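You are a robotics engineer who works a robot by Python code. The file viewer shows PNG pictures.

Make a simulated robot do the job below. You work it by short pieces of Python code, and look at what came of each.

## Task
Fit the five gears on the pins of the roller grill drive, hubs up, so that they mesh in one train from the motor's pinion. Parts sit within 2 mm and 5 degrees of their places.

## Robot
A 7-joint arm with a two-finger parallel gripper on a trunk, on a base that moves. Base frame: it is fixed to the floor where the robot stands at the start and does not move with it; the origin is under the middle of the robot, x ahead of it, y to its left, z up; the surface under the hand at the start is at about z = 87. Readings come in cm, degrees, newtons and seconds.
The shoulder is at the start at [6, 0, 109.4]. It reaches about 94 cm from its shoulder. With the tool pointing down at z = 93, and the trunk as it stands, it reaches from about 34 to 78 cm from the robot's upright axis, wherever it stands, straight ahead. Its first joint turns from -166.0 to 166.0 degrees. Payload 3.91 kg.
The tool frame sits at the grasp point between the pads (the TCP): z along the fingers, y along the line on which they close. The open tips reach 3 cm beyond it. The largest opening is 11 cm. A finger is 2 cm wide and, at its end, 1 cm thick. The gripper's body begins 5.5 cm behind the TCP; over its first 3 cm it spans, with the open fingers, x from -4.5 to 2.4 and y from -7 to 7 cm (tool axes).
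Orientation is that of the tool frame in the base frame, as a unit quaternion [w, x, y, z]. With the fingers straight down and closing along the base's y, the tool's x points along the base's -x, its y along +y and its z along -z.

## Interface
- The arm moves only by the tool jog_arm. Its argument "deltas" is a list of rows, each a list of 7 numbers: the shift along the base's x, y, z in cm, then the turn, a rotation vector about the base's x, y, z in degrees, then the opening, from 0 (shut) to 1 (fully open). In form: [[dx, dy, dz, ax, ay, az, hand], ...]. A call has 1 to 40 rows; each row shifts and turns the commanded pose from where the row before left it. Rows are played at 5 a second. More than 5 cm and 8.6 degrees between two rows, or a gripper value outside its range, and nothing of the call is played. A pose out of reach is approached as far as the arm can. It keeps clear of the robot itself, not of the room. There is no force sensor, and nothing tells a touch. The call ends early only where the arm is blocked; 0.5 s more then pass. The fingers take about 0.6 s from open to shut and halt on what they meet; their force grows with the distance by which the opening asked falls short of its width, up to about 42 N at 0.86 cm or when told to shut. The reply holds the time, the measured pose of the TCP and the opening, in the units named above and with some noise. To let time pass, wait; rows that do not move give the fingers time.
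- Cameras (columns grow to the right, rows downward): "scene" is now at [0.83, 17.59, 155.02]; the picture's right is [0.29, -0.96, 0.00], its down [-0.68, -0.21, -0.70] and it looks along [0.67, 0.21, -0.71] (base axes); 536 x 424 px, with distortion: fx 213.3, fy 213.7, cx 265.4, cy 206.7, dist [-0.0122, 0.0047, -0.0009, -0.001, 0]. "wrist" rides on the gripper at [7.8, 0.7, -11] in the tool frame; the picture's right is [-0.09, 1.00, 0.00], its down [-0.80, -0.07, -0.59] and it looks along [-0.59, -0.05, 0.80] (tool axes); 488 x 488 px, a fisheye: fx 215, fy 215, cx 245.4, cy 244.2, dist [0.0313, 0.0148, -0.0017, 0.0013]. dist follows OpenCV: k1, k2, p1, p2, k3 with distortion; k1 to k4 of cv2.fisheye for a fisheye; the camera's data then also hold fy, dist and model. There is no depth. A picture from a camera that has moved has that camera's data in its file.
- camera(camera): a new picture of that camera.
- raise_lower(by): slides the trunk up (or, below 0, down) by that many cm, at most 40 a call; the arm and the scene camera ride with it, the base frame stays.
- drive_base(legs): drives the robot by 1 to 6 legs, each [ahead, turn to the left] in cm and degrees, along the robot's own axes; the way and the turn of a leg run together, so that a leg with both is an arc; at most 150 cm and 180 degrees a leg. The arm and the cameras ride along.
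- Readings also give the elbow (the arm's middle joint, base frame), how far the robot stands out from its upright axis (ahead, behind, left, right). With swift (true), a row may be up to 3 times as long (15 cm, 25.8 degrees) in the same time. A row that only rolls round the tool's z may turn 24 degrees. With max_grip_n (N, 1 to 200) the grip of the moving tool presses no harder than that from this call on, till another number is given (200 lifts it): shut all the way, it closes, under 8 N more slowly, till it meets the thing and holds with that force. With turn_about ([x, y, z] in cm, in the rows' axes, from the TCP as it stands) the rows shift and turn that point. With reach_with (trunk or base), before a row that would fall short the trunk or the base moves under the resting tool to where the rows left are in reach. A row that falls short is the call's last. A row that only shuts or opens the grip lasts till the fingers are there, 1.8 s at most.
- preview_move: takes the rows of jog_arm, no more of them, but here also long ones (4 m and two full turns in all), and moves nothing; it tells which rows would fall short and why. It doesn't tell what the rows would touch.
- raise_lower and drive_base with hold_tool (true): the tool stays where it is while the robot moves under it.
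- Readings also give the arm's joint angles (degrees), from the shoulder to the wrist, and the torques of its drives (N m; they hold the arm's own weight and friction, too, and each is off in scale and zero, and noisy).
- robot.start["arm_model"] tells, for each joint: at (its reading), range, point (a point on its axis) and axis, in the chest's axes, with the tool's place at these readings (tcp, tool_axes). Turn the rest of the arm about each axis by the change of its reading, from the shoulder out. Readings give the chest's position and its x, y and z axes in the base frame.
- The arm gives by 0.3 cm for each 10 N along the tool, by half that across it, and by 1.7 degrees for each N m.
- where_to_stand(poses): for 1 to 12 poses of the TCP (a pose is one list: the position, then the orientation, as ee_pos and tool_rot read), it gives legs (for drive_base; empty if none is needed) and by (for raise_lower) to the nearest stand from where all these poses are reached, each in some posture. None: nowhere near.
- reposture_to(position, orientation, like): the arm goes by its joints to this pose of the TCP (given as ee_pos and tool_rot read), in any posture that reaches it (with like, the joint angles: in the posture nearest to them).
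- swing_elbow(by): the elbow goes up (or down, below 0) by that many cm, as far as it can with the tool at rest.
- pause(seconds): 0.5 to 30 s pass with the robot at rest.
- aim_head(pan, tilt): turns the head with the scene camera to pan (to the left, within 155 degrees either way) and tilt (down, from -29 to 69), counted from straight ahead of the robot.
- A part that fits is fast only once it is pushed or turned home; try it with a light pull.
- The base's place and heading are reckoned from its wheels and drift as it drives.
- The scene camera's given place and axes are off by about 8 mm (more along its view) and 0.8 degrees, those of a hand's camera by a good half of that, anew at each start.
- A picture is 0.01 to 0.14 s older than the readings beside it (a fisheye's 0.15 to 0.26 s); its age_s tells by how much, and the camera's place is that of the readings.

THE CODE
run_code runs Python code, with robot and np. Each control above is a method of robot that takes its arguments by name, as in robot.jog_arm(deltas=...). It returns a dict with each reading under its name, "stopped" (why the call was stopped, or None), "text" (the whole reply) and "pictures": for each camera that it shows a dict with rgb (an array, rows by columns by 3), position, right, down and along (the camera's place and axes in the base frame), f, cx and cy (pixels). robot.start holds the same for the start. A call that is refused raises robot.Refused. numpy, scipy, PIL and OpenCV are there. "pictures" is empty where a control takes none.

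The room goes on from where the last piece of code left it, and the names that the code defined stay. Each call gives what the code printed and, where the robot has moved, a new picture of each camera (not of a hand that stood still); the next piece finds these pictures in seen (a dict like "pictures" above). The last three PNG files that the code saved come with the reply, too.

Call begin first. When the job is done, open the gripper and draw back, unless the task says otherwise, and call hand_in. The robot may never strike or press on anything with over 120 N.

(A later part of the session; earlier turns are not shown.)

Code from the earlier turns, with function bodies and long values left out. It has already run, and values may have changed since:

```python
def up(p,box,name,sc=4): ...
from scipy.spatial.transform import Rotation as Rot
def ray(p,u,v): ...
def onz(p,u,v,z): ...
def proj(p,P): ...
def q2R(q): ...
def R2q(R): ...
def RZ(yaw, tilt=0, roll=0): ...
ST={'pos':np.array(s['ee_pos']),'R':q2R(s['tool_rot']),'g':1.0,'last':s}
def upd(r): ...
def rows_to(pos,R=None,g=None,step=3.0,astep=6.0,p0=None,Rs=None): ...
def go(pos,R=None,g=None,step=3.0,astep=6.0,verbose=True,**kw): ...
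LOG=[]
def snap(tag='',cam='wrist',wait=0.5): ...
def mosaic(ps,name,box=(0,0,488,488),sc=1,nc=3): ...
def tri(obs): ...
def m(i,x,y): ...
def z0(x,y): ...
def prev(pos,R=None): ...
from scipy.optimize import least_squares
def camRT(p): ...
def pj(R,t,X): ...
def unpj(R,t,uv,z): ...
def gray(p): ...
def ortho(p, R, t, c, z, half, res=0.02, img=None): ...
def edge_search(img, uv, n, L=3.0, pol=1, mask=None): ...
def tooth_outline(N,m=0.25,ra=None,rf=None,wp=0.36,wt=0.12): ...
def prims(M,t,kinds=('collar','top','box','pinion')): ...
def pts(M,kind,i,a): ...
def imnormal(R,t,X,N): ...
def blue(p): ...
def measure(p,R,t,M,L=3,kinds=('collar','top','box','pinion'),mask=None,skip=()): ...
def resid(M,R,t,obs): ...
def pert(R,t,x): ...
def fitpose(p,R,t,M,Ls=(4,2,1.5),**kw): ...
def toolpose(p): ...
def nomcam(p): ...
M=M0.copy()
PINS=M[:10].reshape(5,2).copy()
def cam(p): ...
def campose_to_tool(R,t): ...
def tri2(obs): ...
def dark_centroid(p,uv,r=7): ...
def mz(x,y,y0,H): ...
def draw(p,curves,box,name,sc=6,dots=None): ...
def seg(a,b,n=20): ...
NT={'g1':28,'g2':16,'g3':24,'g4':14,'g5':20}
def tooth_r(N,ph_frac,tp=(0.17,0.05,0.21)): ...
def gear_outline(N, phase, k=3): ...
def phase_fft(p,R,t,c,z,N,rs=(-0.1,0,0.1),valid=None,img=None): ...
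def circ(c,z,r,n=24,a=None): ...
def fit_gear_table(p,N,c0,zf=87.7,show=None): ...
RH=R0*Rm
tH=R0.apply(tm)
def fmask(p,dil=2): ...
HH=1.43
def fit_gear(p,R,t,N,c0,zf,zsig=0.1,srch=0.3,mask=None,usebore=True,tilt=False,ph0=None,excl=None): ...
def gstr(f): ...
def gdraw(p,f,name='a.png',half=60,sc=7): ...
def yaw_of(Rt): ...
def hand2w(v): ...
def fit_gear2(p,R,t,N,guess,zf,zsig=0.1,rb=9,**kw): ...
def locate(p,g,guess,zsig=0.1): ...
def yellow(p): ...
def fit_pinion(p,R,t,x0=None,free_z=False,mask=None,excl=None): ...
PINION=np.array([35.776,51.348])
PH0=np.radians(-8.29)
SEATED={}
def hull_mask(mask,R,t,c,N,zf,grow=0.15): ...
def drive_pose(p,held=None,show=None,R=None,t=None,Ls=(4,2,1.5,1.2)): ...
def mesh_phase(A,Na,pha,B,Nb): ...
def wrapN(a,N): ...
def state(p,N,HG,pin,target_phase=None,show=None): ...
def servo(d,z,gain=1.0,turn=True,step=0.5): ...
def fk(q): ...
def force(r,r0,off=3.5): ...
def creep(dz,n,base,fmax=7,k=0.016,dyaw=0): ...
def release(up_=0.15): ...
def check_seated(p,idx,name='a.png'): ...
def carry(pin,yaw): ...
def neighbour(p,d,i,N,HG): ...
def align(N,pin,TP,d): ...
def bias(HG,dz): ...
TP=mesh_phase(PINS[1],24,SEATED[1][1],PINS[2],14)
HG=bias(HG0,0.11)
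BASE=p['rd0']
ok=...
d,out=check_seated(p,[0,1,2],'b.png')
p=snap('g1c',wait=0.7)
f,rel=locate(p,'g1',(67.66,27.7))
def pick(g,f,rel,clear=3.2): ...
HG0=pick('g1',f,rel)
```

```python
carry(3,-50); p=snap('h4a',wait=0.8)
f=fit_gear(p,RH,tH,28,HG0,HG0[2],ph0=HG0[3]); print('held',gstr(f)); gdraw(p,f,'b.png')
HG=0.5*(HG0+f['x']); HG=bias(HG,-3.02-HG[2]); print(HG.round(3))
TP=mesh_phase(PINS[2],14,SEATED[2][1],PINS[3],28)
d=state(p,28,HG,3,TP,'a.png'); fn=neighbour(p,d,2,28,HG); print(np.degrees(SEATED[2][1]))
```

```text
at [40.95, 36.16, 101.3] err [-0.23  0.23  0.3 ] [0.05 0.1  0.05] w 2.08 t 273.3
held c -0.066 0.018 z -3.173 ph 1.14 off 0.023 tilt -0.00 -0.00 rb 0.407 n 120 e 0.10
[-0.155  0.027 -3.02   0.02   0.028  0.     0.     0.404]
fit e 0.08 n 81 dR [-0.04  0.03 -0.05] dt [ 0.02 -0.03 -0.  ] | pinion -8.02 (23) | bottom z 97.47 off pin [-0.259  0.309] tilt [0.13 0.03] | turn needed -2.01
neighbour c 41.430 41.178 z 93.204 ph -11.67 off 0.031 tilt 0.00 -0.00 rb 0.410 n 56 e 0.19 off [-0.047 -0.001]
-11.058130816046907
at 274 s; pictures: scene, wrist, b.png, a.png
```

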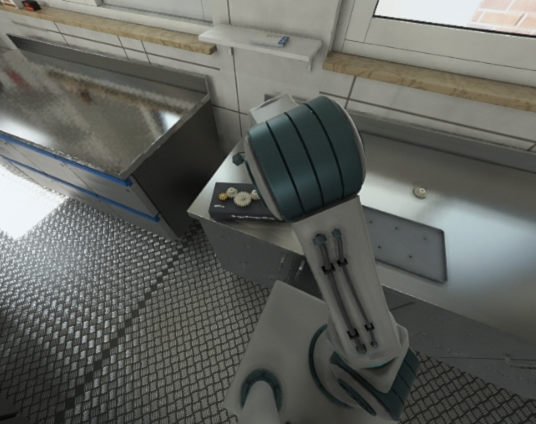

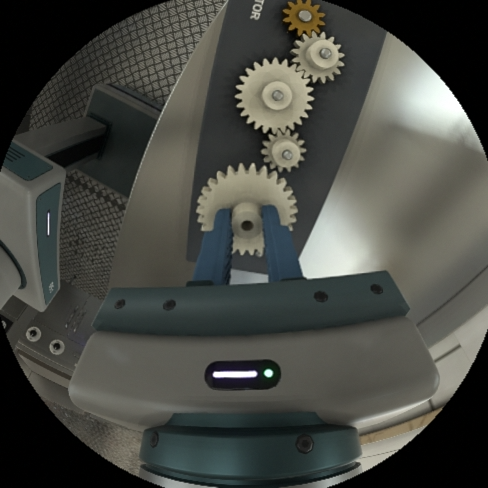

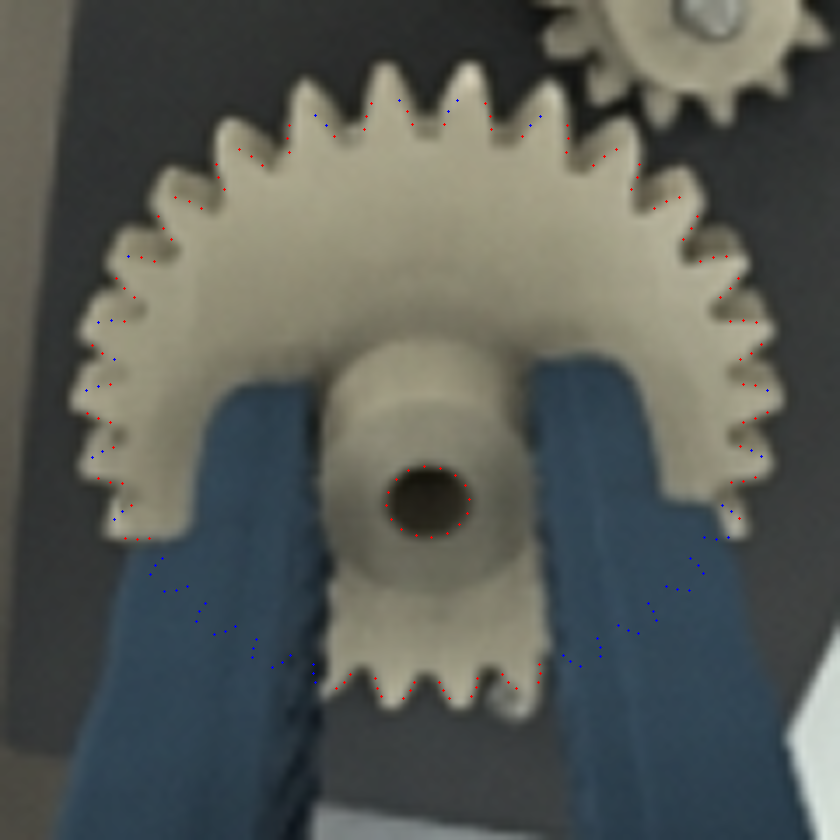

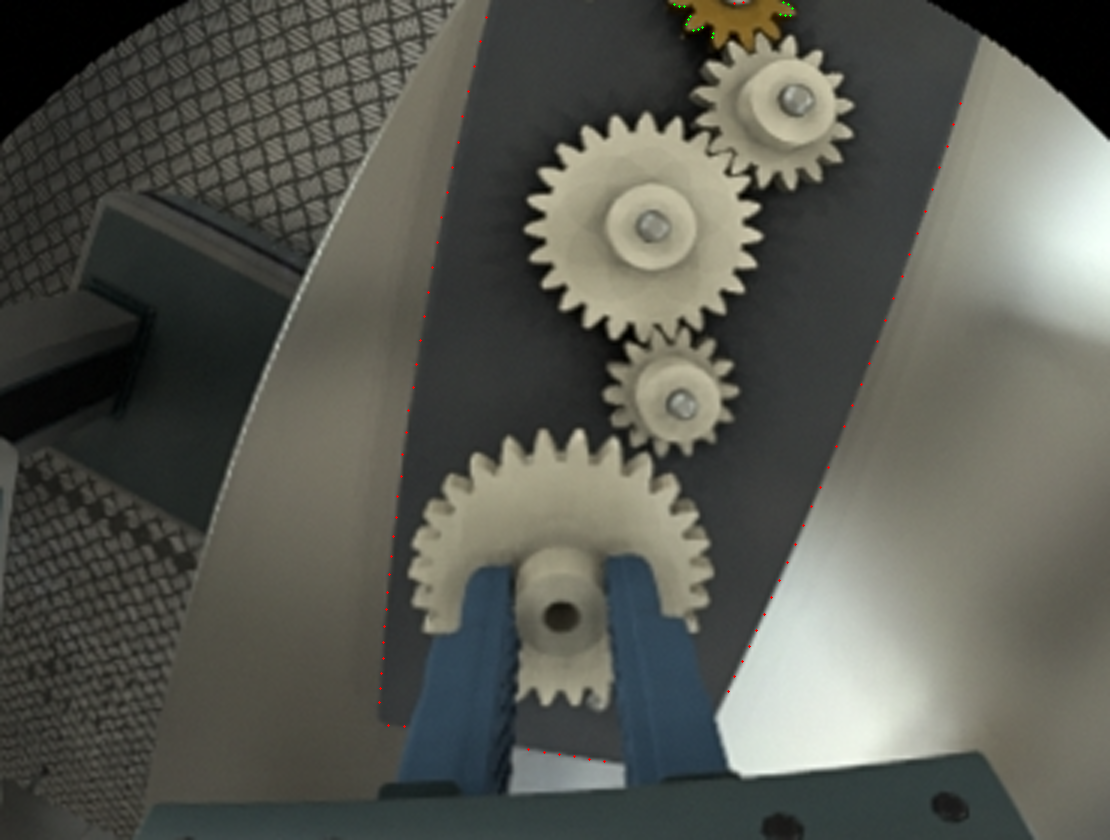

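```python
ZF=93.22; LM={}
def lm_pts(N,x):
    o,n=gear_outline(N,x[2]); o=o*(1+x[4])+x[3]*n
    return np.c_[o+x[:2],np.full(len(o),ZF)],np.c_[n,0*o[:,0]]
def lm_vis(i,X,t):
    ok=np.ones(len(X),bool)
    nb=[(PINION,12)] if i==0 else []
    nb+=[(PINS[j],SEATED[j][0]) for j in SEATED if abs(j-i)==1]
    for c,n in nb: ok&=np.linalg.norm(X[:,:2]-c,axis=1)>n*0.125+0.4
    for j in SEATED:
        for h in np.linspace(0,HH,5):
            Y=X+(t-X)*(h/(t[2]-X[:,2]))[:,None]; ok&=np.linalg.norm(Y[:,:2]-PINS[j],axis=1)>1.25
    return ok
def make_landmarks(p,d,out):
    for i in out:
        N=SEATED[i][0]; x=np.r_[out[i]['x'][:2],out[i]['x'][3],0.02,0]
        for L in(1.5,1.0):
            X,Nn=lm_pts(N,x); uv,n=imnormal(d['R'],d['t'],X,Nn); m,g,ok=edge_search(gray(p),uv,n,L,1,fmask(p)); ok&=(g>8)&lm_vis(i,X,d['t'])
            x=least_squares(lambda y:((pj(d['R'],d['t'],lm_pts(N,y)[0])-m)*n).sum(1)[ok],x,loss='soft_l1',f_scale=0.3).x
        LM[i]=x; print(i,(x[:2]-PINS[i]).round(3),np.degrees(x[2]).round(2),x[3:].round(3))
TAG={p['tag']:p for p in LOG}
ps=TAG['s3']; ds,outs=check_seated(ps,[0,1,2],None); make_landmarks(ps,ds,outs)
_dp_old=drive_pose
def drive_pose(p,held=None,show=None,R=None,t=None,Ls=(4,2,1.5,1.2)):
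    if R is None: R,t=cam(p)
    Rp,tp=R,t
    m0=fmask(p,3)
    if held is not None: hull_mask(m0,RH,tH,held[1][:2],held[0],held[1][2],0.25)
    ph=PH0
    for it,L in enumerate(Ls):
        mask=m0.copy()
        for i,(N,_) in SEATED.items(): hull_mask(mask,R,t,PINS[i],N,93.22,0.25)
        skip=[(k,i) for i in SEATED for k in('collar','top')]
        obs=measure(p,R,t,M,L,mask=mask,skip=skip)
        XX=np.zeros((0,3));MM=np.zeros((0,2));NN=np.zeros((0,2)); nph=0
        if it>=1:
            o,n=gear_outline(12,ph); X,Nn=np.c_[o+PINION,np.full(len(o),93.25)],np.c_[n,0*o[:,0]]
            uv,n=imnormal(R,t,X,Nn); mm,g,ok=edge_search(yellow(p),uv,n,min(L,1.3),1,mask); ok&=g>8; nph=int(ok.sum())
            XX,MM,NN=X[ok],mm[ok],n[ok]
            for i,x in LM.items():
                X,Nn=lm_pts(SEATED[i][0],x); uv,n=imnormal(R,t,X,Nn); mm,g,ok=edge_search(gray(p),uv,n,min(L,1.3),1,m0); ok&=(g>8)&lm_vis(i,X,t)
                XX,MM,NN=np.vstack([XX,X[ok]]),np.vstack([MM,mm[ok]]),np.vstack([NN,n[ok]])
        def fun(x):
            R_,t_=pert(R,t,x); r=np.r_[resid(M,R_,t_,obs),0.5*((pj(R_,t_,XX)-MM)*NN).sum(1)]/0.25
            r=np.sign(r)*np.sqrt(2*(np.sqrt(1+r*r)-1))*0.5
            return np.r_[r,(Rp.inv()*R_).as_rotvec(degrees=True)/0.12,(t_-tp)/0.2]
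        sol=least_squares(fun,np.zeros(6),x_scale=[.01]*3+[.2]*3)
        R,t=pert(R,t,sol.x)
    r=np.r_[resid(M,R,t,obs),((pj(R,t,XX)-MM)*NN).sum(1)]
    if show: draw(p,[(o[3],(255,0,0)) for o in obs]+[(MM,(0,255,0))],(60,0,430,300),show,3)
    return dict(R=R,t=t,e=float(np.median(np.abs(r))),n=len(r),ph=ph,nph=nph,dR=(Rp.inv()*R).as_rotvec(degrees=True),dt=t-tp)
SEATED[2]=(14,np.radians(-11.3)); TP=mesh_phase(PINS[2],14,SEATED[2][1],PINS[3],28)
d=state(p,28,HG,3,TP)
p,d=align(28,3,TP,d); BASE=p['rd0']; d=state(p,28,HG,3,TP,'a.png')
```

```text
pose e 0.11 n 166 [-0.01  0.02  0.06] pinion -8.39
pin 1 c 38.713 49.365 z 93.328 ph 4.26 off 0.002 tilt -0.00 0.00 rb 0.410 n 62 e 0.06 off [-0.025 -0.059] dphase 0.00
pin 2 c 37.957 44.484 z 92.983 ph 5.68 off 0.033 tilt 0.00 0.00 rb 0.410 n 114 e 0.05 off [-0.045  0.029] dphase 0.00
pin 3 c 41.449 41.155 z 93.265 ph -11.06 off 0.012 tilt -0.00 -0.00 rb 0.410 n 69 e 0.08 off [-0.029 -0.025] dphase 0.00
0 [-0.03  -0.017] 4.26 [-0.006  0.016]
1 [-0.025 -0.   ] 5.68 [ 0.034 -0.014]
2 [-0.024 -0.027] -11.05 [0.009 0.007]
fit e 0.09 n 327 dR [-0.01  0.01 -0.06] dt [ 0.03 -0.05  0.  ] | pinion -8.29 (24) | bottom z 97.47 off pin [-0.25   0.295] tilt [0.16 0.01] | turn needed -1.89
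at [41.24, 35.85, 99.65] err [-0.19  0.22  0.22] [-0.15 -0.05  0.2 ] w 2.08 t 275.3
fit e 0.10 n 297 dR [ 0.04 -0.   -0.09] dt [-0.03  0.    0.03] | pinion -8.29 (9) | bottom z 95.83 off pin [-0.071  0.099] tilt [0.11 0.08] | turn needed -0.23
at [41.29, 35.72, 99.32] err [-0.19  0.17  0.27] [-0.1   0.05  0.3 ] w 2.08 t 276.6
fit e 0.10 n 286 dR [ 0.   -0.03 -0.05] dt [ 0.01 -0.01 -0.06] | pinion -8.29 (7) | bottom z 95.43 off pin [ 0.014 -0.031] tilt [0.13 0.09] | turn needed -0.25
fit e 0.10 n 286 dR [ 0.   -0.03 -0.05] dt [ 0.01 -0.01 -0.06] | pinion -8.29 (7) | bottom z 95.43 off pin [ 0.014 -0.031] tilt [0.13 0.09] | turn needed -0.25
at 277 s; pictures: scene, wrist, a.png
```

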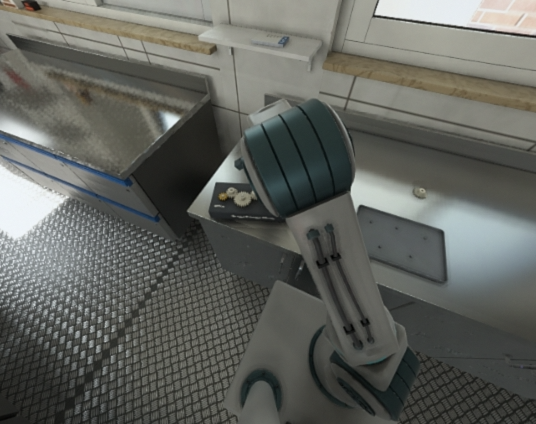

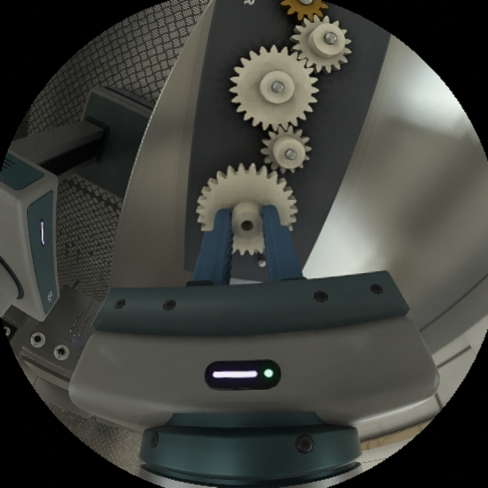

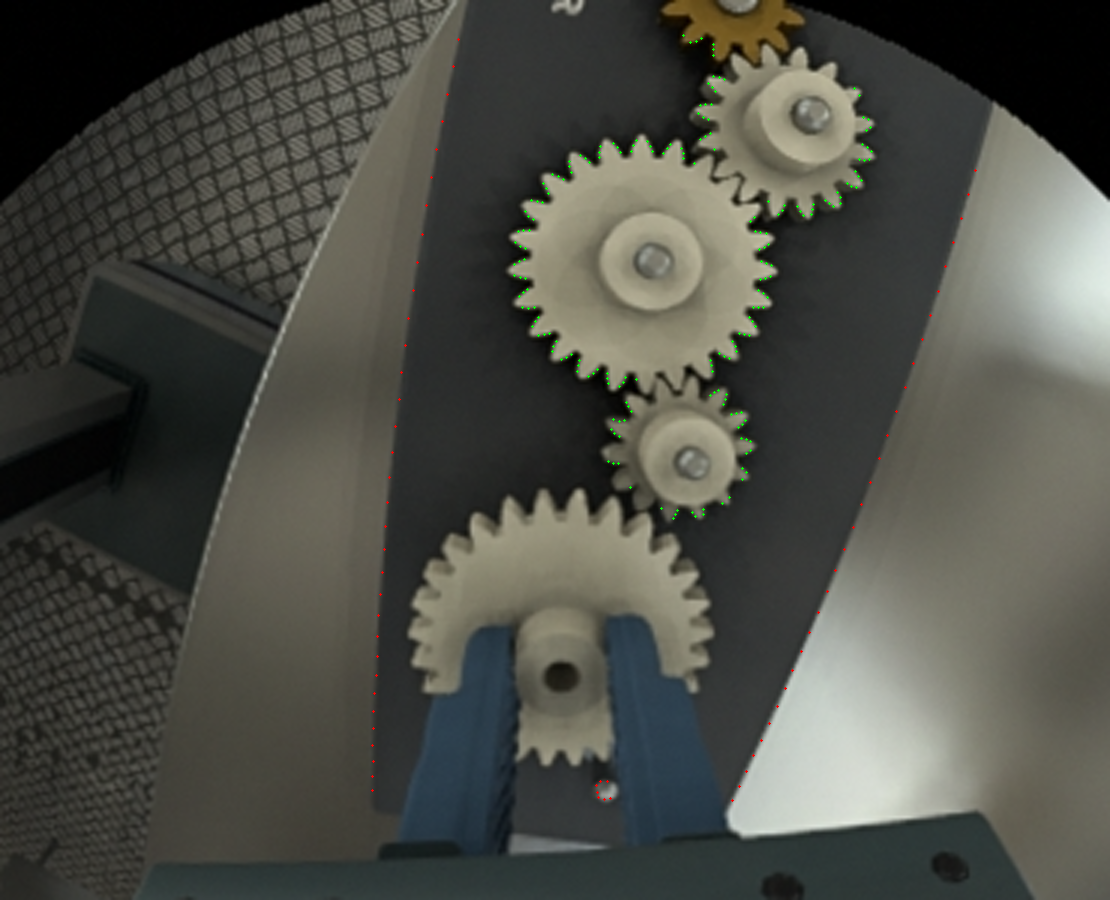

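```python
def insert_to(zbot,N,pin,d,step,fmax=5,dyaw=0):
    n=int(round((d['bot'][2]-zbot)/step)); 
    for i in range(n):
        ok=creep(step,1,BASE,fmax=fmax,k=0.012,dyaw=dyaw if i==0 else 0)
        if not ok:
            for k in range(4):
                F,_=force(ST['last'],BASE)
                if F[2]<2.5: ok=True; break
                creep(0.0,1,BASE,fmax=12,k=0.022)
            if not ok: break
    p=snap('ins',wait=0.5); d=state(p,N,HG,pin,TP); return ok,p,d
ok,p,d=insert_to(93.5,28,3,d,0.25,dyaw=-0.2); up(p,(180,105,330,255),'a.png',7)
```

```text
cmd z 98.80 read [41.44, 35.76, 99.23] F [-0.   0.2  0.2] tz -0.03
cmd z 98.55 read [41.41, 35.86, 98.79] F [-0.1  0.1  0. ] tz -0.03
cmd z 98.30 read [41.35, 35.83, 98.67] F [-0.2 -1.4 -0.1] tz -0.03
cmd z 98.05 read [41.31, 35.81, 98.33] F [-0.  -0.8  0.3] tz 0.00
cmd z 97.80 read [41.37, 35.77, 98.01] F [-0.  -0.7  0.5] tz -0.01
cmd z 97.55 read [41.29, 35.76, 97.86] F [-0.1 -0.8  0.4] tz 0.00
cmd z 97.30 read [41.34, 35.93, 97.67] F [-0.1 -0.8  0.6] tz -0.02
cmd z 97.05 read [41.19, 35.75, 97.4] F [-0.1 -0.7  0. ] tz -0.01
fit e 0.11 n 256 dR [-0.03 -0.07 -0.05] dt [ 0.08  0.06 -0.  ] | pinion -8.29 (0) | bottom z 93.58 off pin [ 0.018 -0.009] tilt [0.15 0.11] | turn needed 0.28
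at 287 s; pictures: scene, wrist, a.png
```

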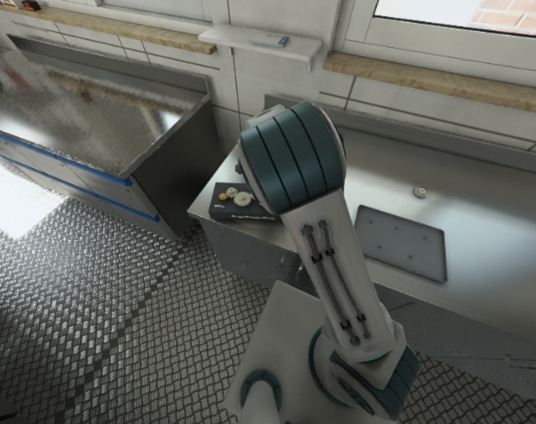

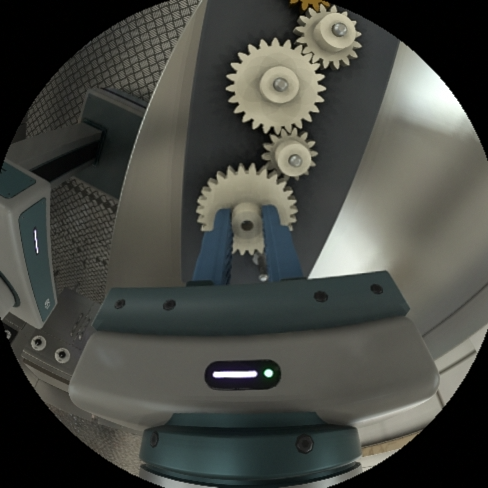

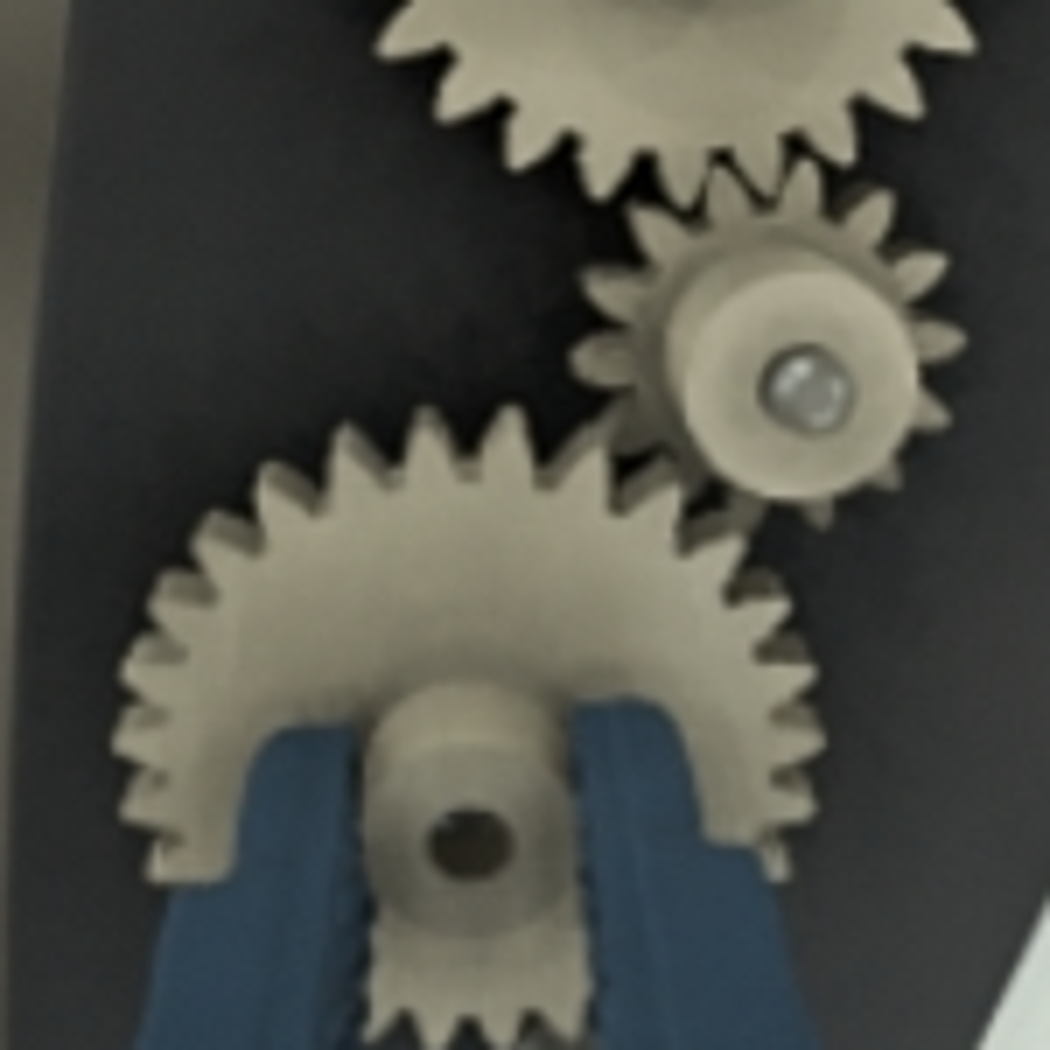

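```python
ok=creep(0.2,8,BASE,fmax=3.2,k=0.012,dyaw=0.15)
p=snap('h4c',wait=0.5); d=state(p,28,HG,3,TP); up(p,(180,105,330,255),'a.png',7)
```

```text
cmd z 96.85 read [41.3, 35.86, 97.23] F [-0.1 -0.8  0.4] tz -0.03
cmd z 96.65 read [41.36, 35.84, 96.99] F [-0.1 -0.7  0.3] tz -0.02
cmd z 96.45 read [41.42, 35.8, 96.78] F [-0.1 -0.6  0.5] tz -0.01
cmd z 96.25 read [41.32, 35.83, 96.63] F [-0.  -0.8  0.6] tz -0.03
cmd z 96.05 read [41.3, 35.84, 96.36] F [ 0.1 -0.8  0.8] tz -0.01
cmd z 95.85 read [41.38, 35.8, 96.16] F [ 1.2 -0.   0.9] tz -0.01
cmd z 95.65 read [41.38, 35.8, 96.15] F [ 0.3 -0.7  3.3] tz -0.01
stop on force
fit e 0.13 n 245 dR [-0.07 -0.02 -0.04] dt [ 0.02 -0.02 -0.03] | pinion -8.29 (0) | bottom z 92.38 off pin [-0.027 -0.03 ] tilt [0.12 0.08] | turn needed 0.35
at 296 s; pictures: scene, wrist, a.png
```

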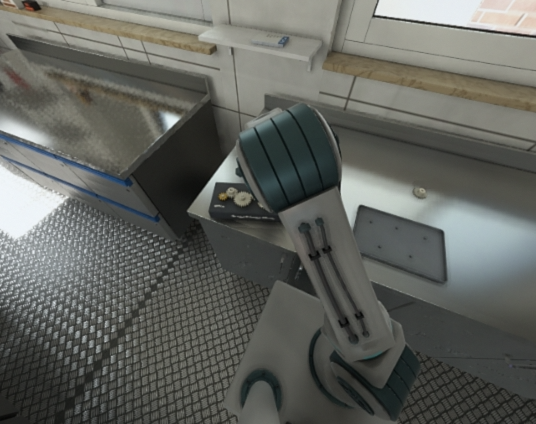

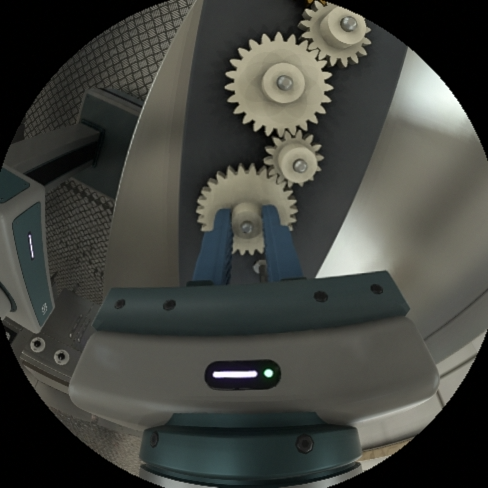

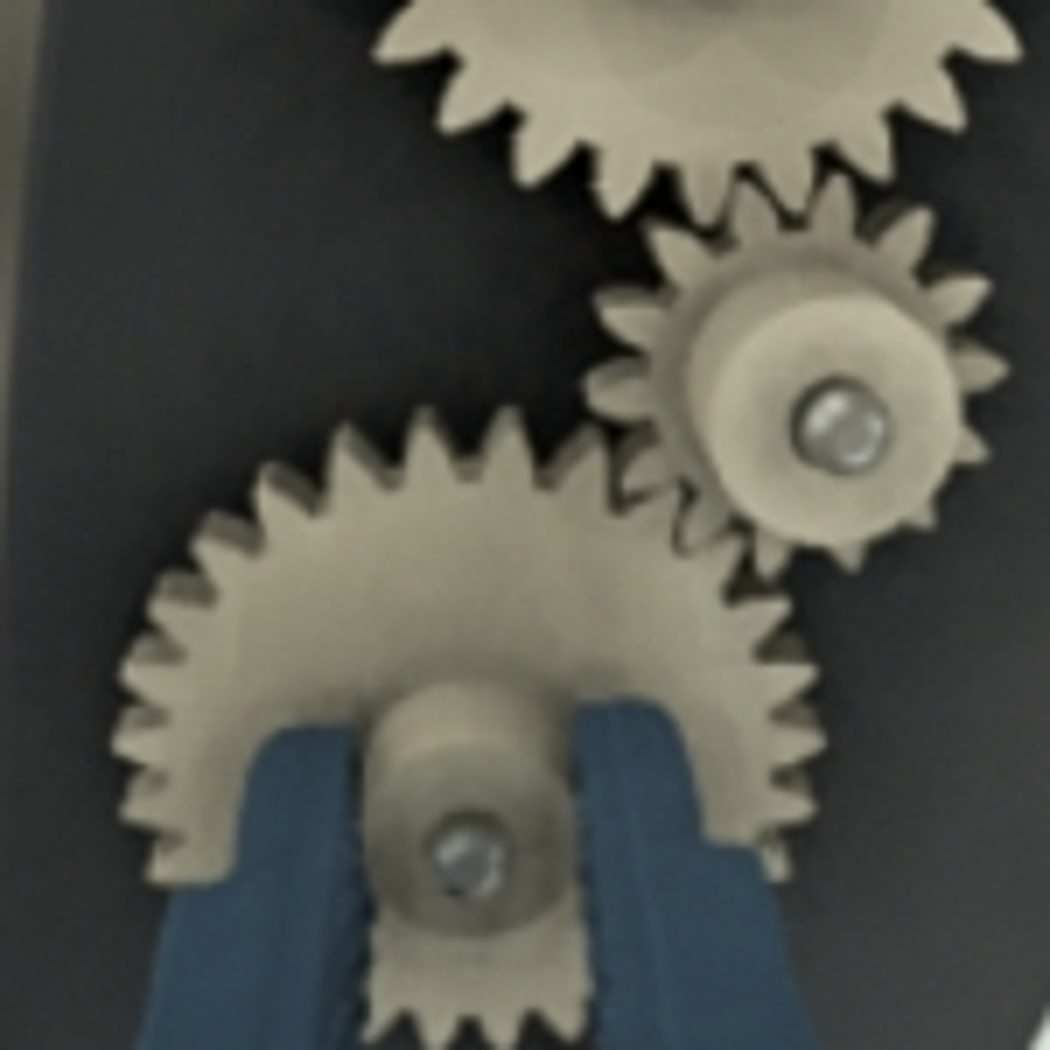

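```python
release(0.1)
SEATED[3]=(28,TP)
go([PINS[3][0]+6.5,PINS[3][1]+4,101],RZ(15),g=1.0); p=snap('s4',wait=0.7)
d,out=check_seated(p,[0,1,2,3],'b.png')
for i in out: SEATED[i]=(SEATED[i][0],out[i]['x'][3])
make_landmarks(p,d,out)
go([56,24,102],RZ(10),g=0.5)
go([75.5,-17.2,98],RZ(-13))
go([75.5,-17.2,94],RZ(-13)); p=snap('g5c',wait=0.7)
f,rel=locate(p,'g5',(74.63,-16.97)); gdraw(p,f);
```

```text
w 3.17
at [41.27, 35.9, 98.51] err [-0.22  0.45  0.26] [-0.05 -0.1  -0.01] w 3.17 t 298.5
at [41.17, 35.89, 101.13] err [-0.32  0.44  0.38] [-0.05 -0.1  -0.01] w 6.56 t 299.4
at [47.49, 40.06, 101.39] err [-0.19  0.13  0.39] [-0.11 -0.01  0.17] w 11.0 t 302.2
pose e 0.09 n 419 [ 0.09  0.02 -0.03] pinion -8.29
pin 1 c 38.715 49.385 z 93.274 ph 4.21 off 0.004 tilt -0.00 -0.00 rb 0.410 n 51 e 0.06 off [-0.023 -0.039] dphase -0.04
pin 2 c 37.958 44.504 z 93.079 ph 5.68 off 0.024 tilt -0.00 0.00 rb 0.410 n 115 e 0.08 off [-0.045  0.05 ] dphase 0.00
pin 3 c 41.453 41.132 z 93.263 ph -11.04 off 0.013 tilt 0.00 -0.00 rb 0.410 n 53 e 0.08 off [-0.024 -0.048] dphase 0.26
pin 4 c 41.184 35.894 z 92.874 ph 0.68 off 0.048 tilt -0.00 -0.00 rb 0.410 n 153 e 0.10 off [ 0.007 -0.034] dphase -0.07
0 [-0.027 -0.009] 4.24 [-0.009  0.018]
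1 [-0.031  0.007] 5.68 [ 0.025 -0.008]
2 [-0.021 -0.042] -11.04 [0.009 0.007]
3 [-0.016  0.017] 0.68 [ 0.049 -0.019]
at [55.7, 24.28, 102.38] err [-0.3   0.28  0.38] [0.09 0.24 0.33] w 6.19 t 304.5
at [75.36, -16.87, 98.51] err [-0.14  0.33  0.51] [0.   0.   0.14] w 5.48 t 308.4
at [75.52, -17.03, 94.4] err [0.02 0.17 0.4 ] [0.   0.   0.14] w 5.48 t 309.3
g5 c 74.640 -16.988 z 87.705 ph -1.03 off 0.015 tilt -0.00 -0.00 rb 0.407 n 98 e 0.12 | in hand frame [-0.75 -0.09 -6.68]
at 310 s; pictures: scene, wrist, b.png, a.png
```

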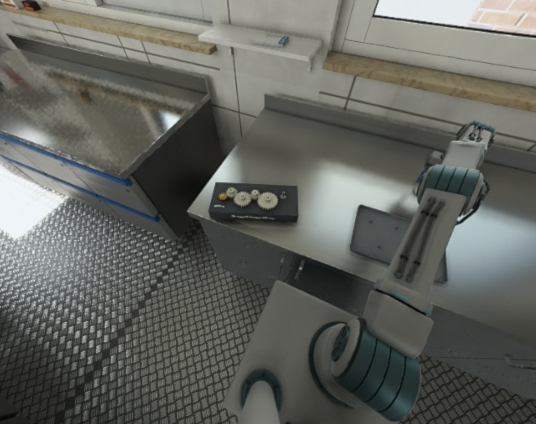

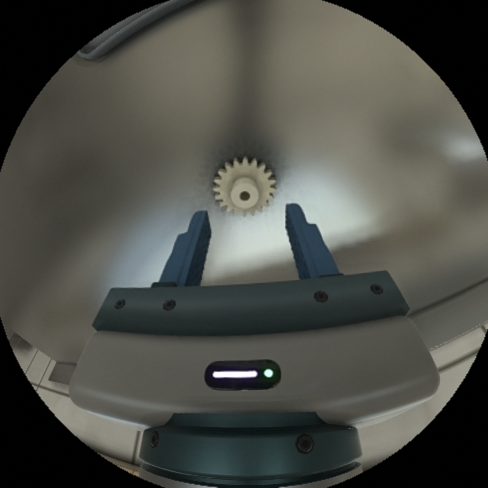

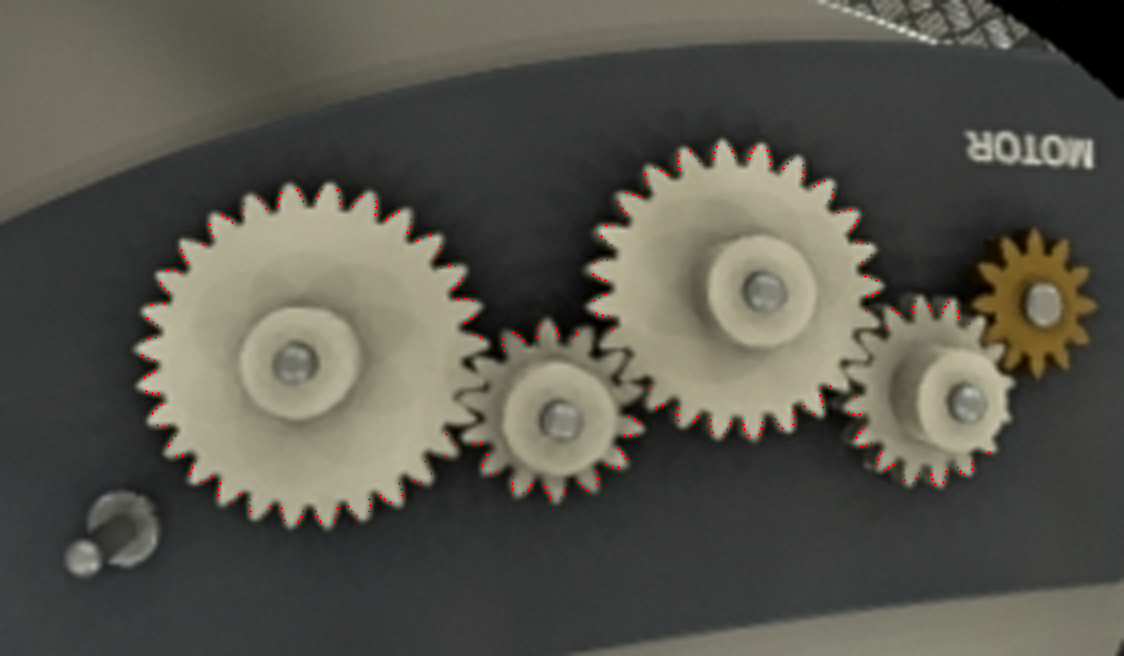

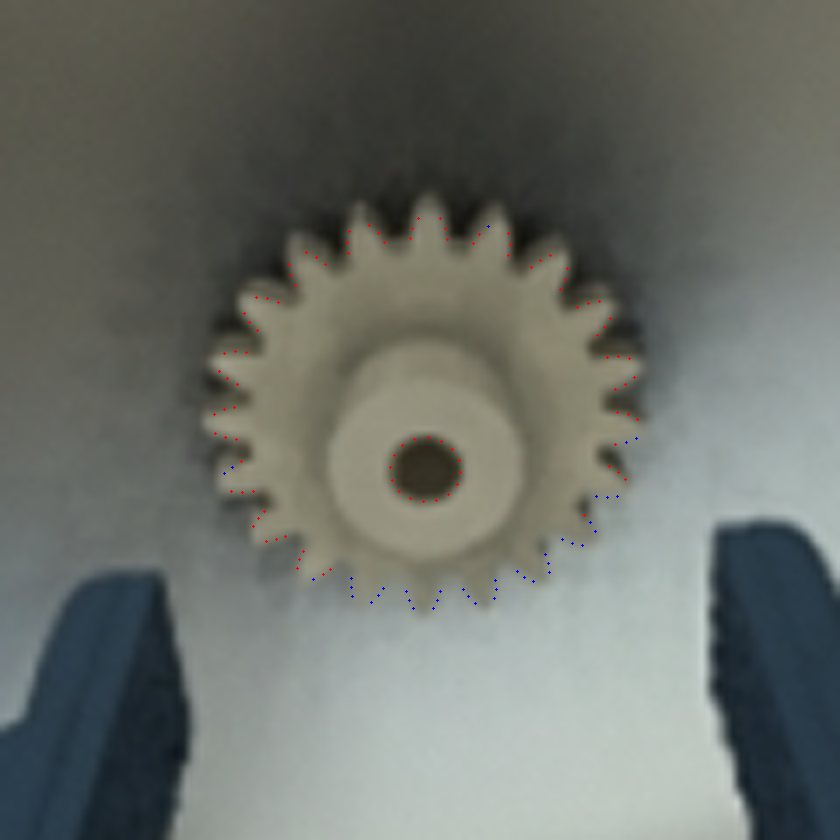

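```python
HG0=pick('g5',f,rel)
```

```text
at [74.7, -16.88, 92.74] err [-0.05  0.24  0.42] [0.   0.   0.14] w 4.16 t 310.8
g5 c 74.595 -16.879 z 87.708 ph -0.88 off 0.011 tilt -0.00 -0.00 rb 0.403 n 86 e 0.10 | in hand frame [-0.04  0.05 -4.98]
at [74.59, -16.89, 90.88] err [-0.14  0.17  0.34] [0.   0.   0.14] w 4.16 t 312.6
g5 c 74.601 -16.964 z 87.717 ph 3.07 off 0.169 tilt 0.00 -0.00 rb 0.409 n 47 e 0.12 | in hand frame [ 0.06  0.04 -3.14]
width 2.08 [74.64, -16.9, 90.88]
held c 0.061 0.016 z -3.155 ph -6.11 off 0.012 tilt 0.00 -0.00 rb 0.407 n 56 e 0.13
at 315 s; pictures: scene, wrist, b.png, a.png
```

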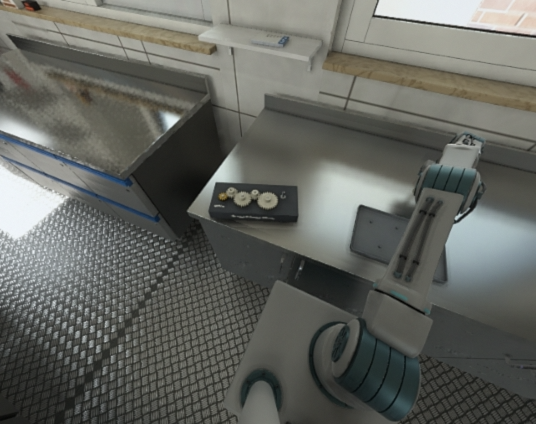

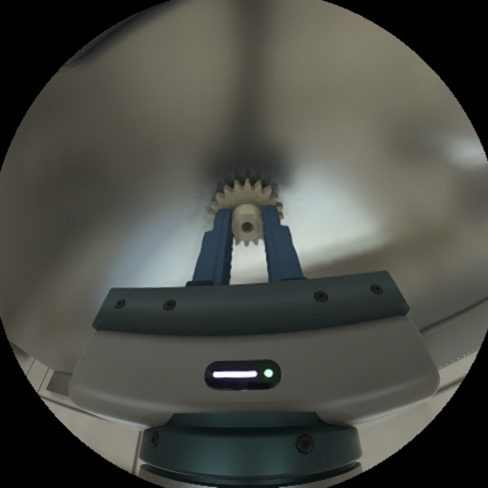

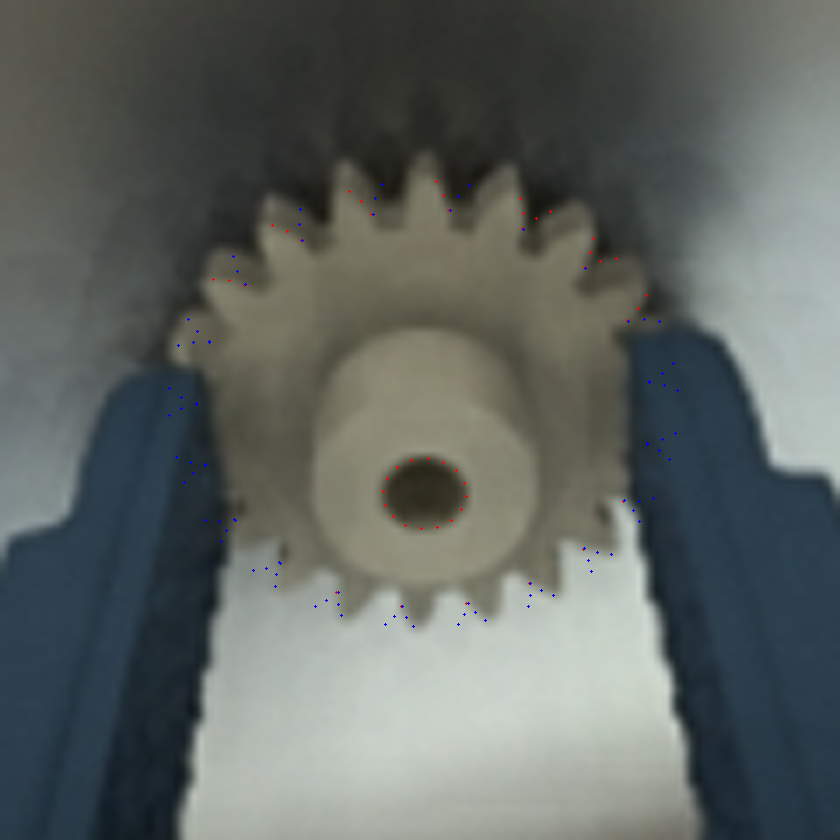

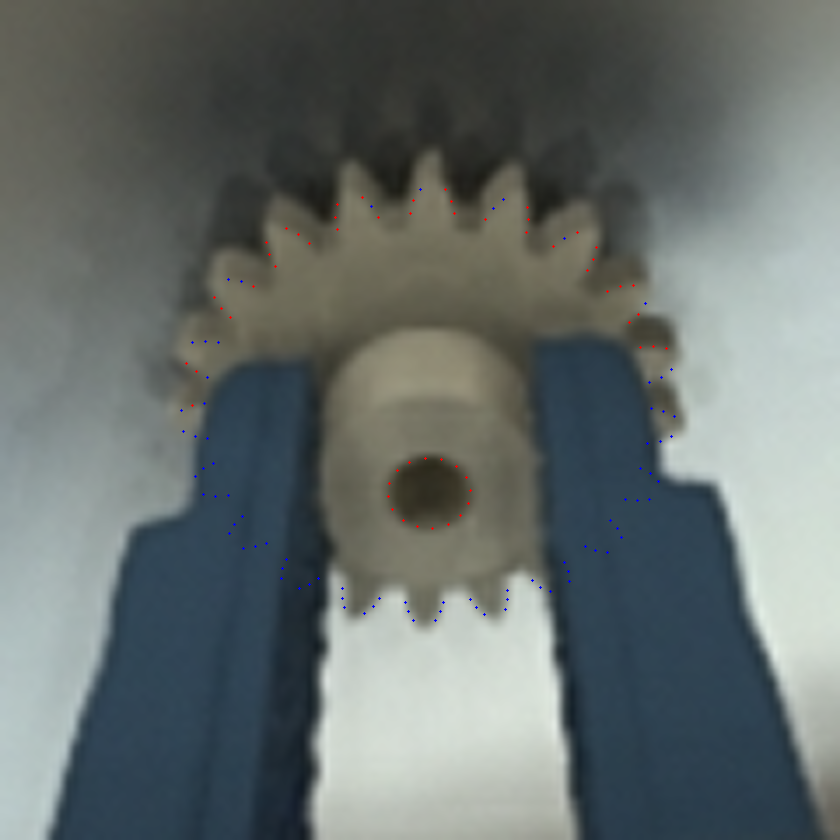

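```python
carry(4,-35); p=snap('h5a',wait=0.8)
f=fit_gear(p,RH,tH,20,HG0,HG0[2],ph0=HG0[3]); print('held',gstr(f)); gdraw(p,f,'b.png')
HG=0.5*(HG0+f['x']); HG=bias(HG,-2.98-HG[2]); print(HG.round(3))
TP=mesh_phase(PINS[3],28,SEATED[3][1],PINS[4],20)
d=state(p,20,HG,4,TP); fn=neighbour(p,d,3,20,HG); print(np.degrees(SEATED[3][1]))
if abs(f['x'][3]-HG0[3])<0.01 and d['e']<0.2:
    go(ST['pos'],Rot.from_euler('z',d['dph'],degrees=True)*ST['R']); p=snap('h5b',wait=0.6); d=state(p,20,HG,4,TP)
    p,d=align(20,4,TP,d); BASE=p['rd0']; d=state(p,20,HG,4,TP,'a.png')
```

```text
at [45.4, 31.99, 101.3] err [-0.16  0.19  0.3 ] [0.07 0.22 0.09] w 2.08 t 322.6
held c 0.051 0.022 z -3.132 ph -5.94 off 0.014 tilt -0.00 -0.00 rb 0.410 n 48 e 0.13
[-0.041  0.027 -2.98  -0.105  0.013  0.     0.     0.409]
fit e 0.08 n 360 dR [-0.03  0.02 -0.09] dt [-0.03  0.04 -0.01] | pinion -8.29 (0) | bottom z 97.57 off pin [-0.213  0.174] tilt [0.15 0.04] | turn needed -0.99
neighbour c 41.173 35.929 z 93.052 ph 0.75 off 0.030 tilt -0.00 0.00 rb 0.410 n 153 e 0.07 off [-0.004  0.001]
0.6771447730269619
at [45.41, 32.0, 101.3] err [-0.15  0.2   0.3 ] [ 0.11 -0.04 -0.01] w 2.08 t 324.1
fit e 0.10 n 358 dR [-0.04 -0.03 -0.15] dt [-0.01 -0.01  0.02] | pinion -8.29 (0) | bottom z 97.54 off pin [-0.218  0.196] tilt [0.08 0.03] | turn needed 0.01
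at [45.53, 31.71, 99.68] err [-0.25  0.11  0.32] [ 0.    0.   -0.01] w 2.08 t 325.8
fit e 0.11 n 328 dR [-0.01 -0.05 -0.12] dt [-0.03  0.02  0.01] | pinion -8.29 (0) | bottom z 95.90 off pin [-0.076  0.012] tilt [0.06 0.02] | turn needed 0.02
at [45.55, 31.84, 99.16] err [-0.29  0.25  0.25] [ 0.11 -0.04 -0.01] w 2.08 t 327.1
fit e 0.11 n 323 dR [-0.03 -0.05 -0.12] dt [ 0.   -0.01  0.09] | pinion -8.29 (0) | bottom z 95.43 off pin [-0.048  0.057] tilt [0.07 0.05] | turn needed 0.03
at [45.7, 31.72, 99.03] err [-0.18  0.17  0.25] [ 0.11 -0.04 -0.01] w 2.08 t 328.3
fit e 0.10 n 322 dR [ 0.01 -0.   -0.12] dt [-0.04  0.01  0.03] | pinion -8.29 (0) | bottom z 95.38 off pin [0.017 0.003] tilt [0.07 0.05] | turn needed 0.02
fit e 0.10 n 322 dR [ 0.01 -0.   -0.12] dt [-0.04  0.01  0.03] | pinion -8.29 (0) | bottom z 95.38 off pin [0.017 0.003] tilt [0.07 0.05] | turn needed 0.02
at 329 s; pictures: scene, wrist, b.png, a.png
```

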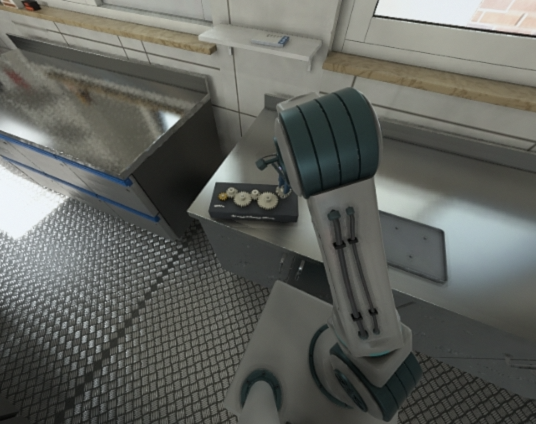

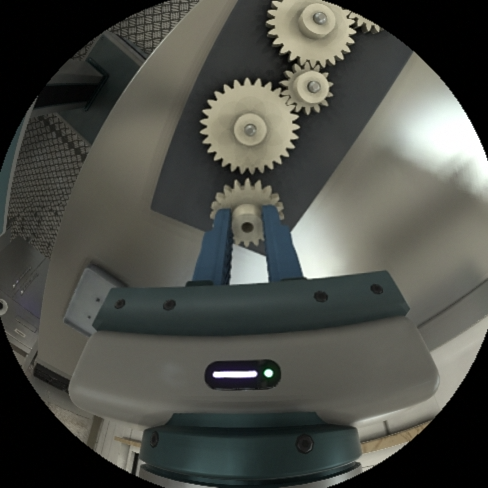

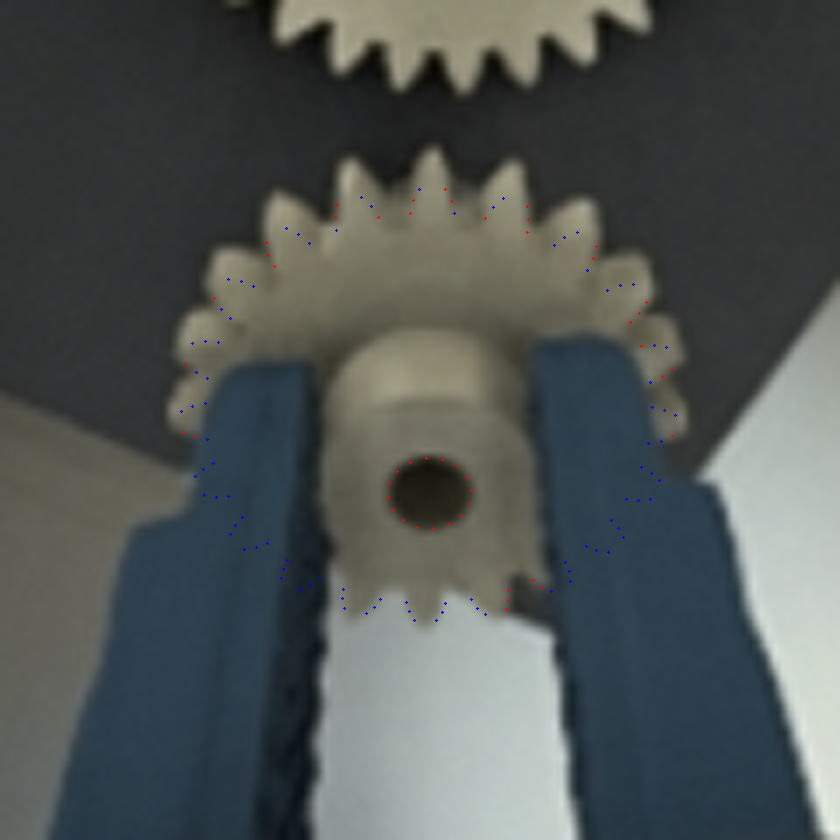

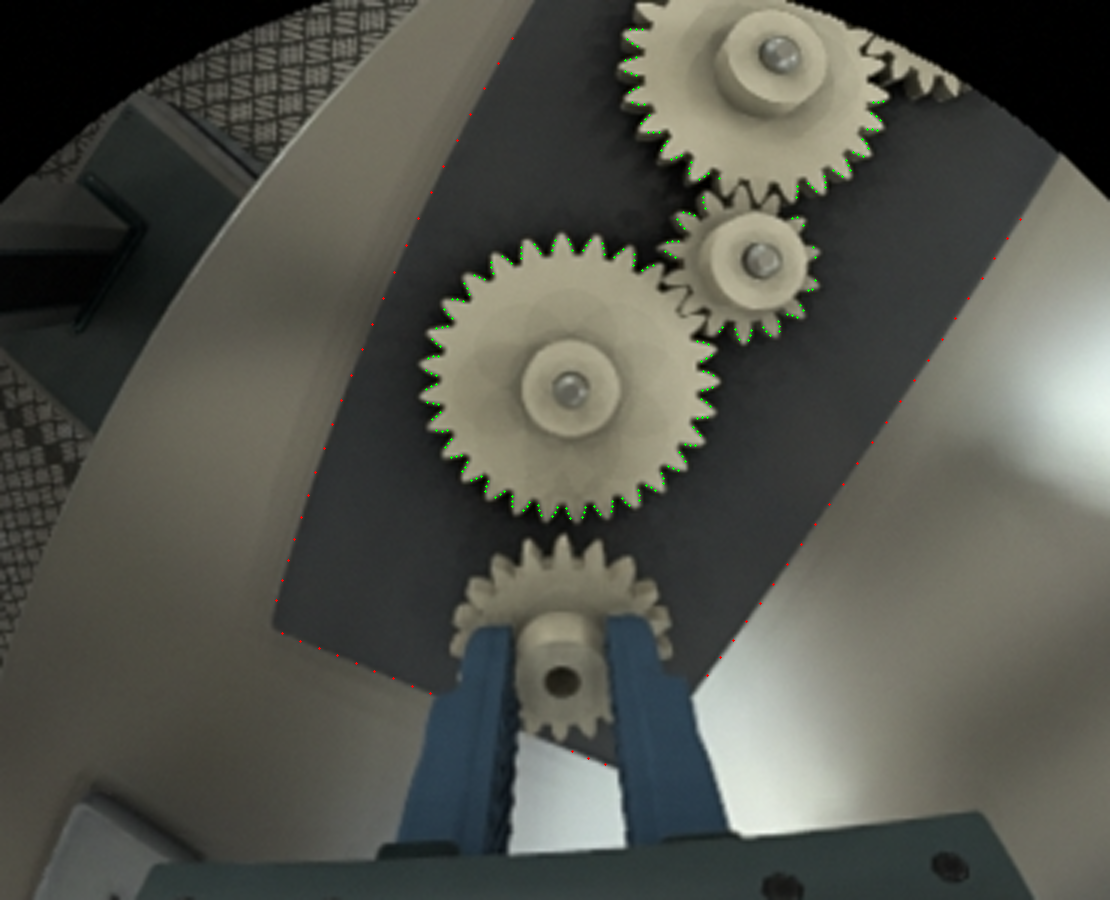

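```python
ok,p,d=insert_to(93.5,20,4,d,0.25); up(p,(180,105,330,255),'b.png',7)
if ok and abs(d['dph'])<0.5 and d['bot'][2]<93.8:
    ok=creep(0.2,8,BASE,fmax=3.2,k=0.012)
    p=snap('h5c',wait=0.5); d=state(p,20,HG,4,TP); up(p,(180,105,330,255),'a.png',7)
```

```text
cmd z 98.53 read [45.63, 31.83, 98.83] F [ 0.1 -0.  -0.2] tz -0.02
cmd z 98.28 read [45.61, 31.7, 98.62] F [-0.4 -0.3 -0.6] tz -0.02
cmd z 98.03 read [45.76, 31.82, 98.39] F [-0.3 -0.4 -0.2] tz -0.03
cmd z 97.78 read [45.72, 31.81, 98.29] F [-0.1 -0.6 -0.3] tz -0.02
cmd z 97.53 read [45.72, 31.77, 97.98] F [-0.4 -0.4  0.2] tz -0.04
cmd z 97.28 read [45.69, 31.72, 97.66] F [-0.2 -0.7 -0.2] tz -0.03
cmd z 97.03 read [45.76, 31.71, 97.41] F [-0.2 -0.3  0.3] tz -0.04
cmd z 96.78 read [45.65, 31.84, 97.25] F [-0.4 -0.3  0.2] tz -0.02
fit e 0.11 n 283 dR [-0.01  0.   -0.14] dt [-0.05 -0.03 -0.04] | pinion -8.29 (0) | bottom z 93.40 off pin [0.003 0.015] tilt [0.11 0.11] | turn needed 0.03
cmd z 96.58 read [45.73, 31.84, 97.1] F [0.6 1.5 0.5] tz -0.01
cmd z 96.38 read [45.74, 31.78, 96.73] F [ 0.1 -0.  -0.2] tz -0.02
cmd z 96.18 read [45.66, 31.72, 96.55] F [ 0.1  0.3 -0.3] tz -0.01
cmd z 95.98 read [45.56, 31.68, 96.42] F [-0.  -0.1 -0.3] tz -0.02
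cmd z 95.78 read [45.73, 31.69, 96.15] F [-0.4  0.2  0.7] tz -0.03
cmd z 95.58 read [45.73, 31.69, 96.15] F [-1.9 -1.3  4.8] tz -0.03
stop on force
fit e 0.14 n 267 dR [ 0.   -0.03 -0.11] dt [-0.04  0.07  0.02] | pinion -8.29 (0) | bottom z 92.41 off pin [ 0.018 -0.008] tilt [0.14 0.08] | turn needed 0.06
at 346 s; pictures: scene, wrist, b.png, a.png
```

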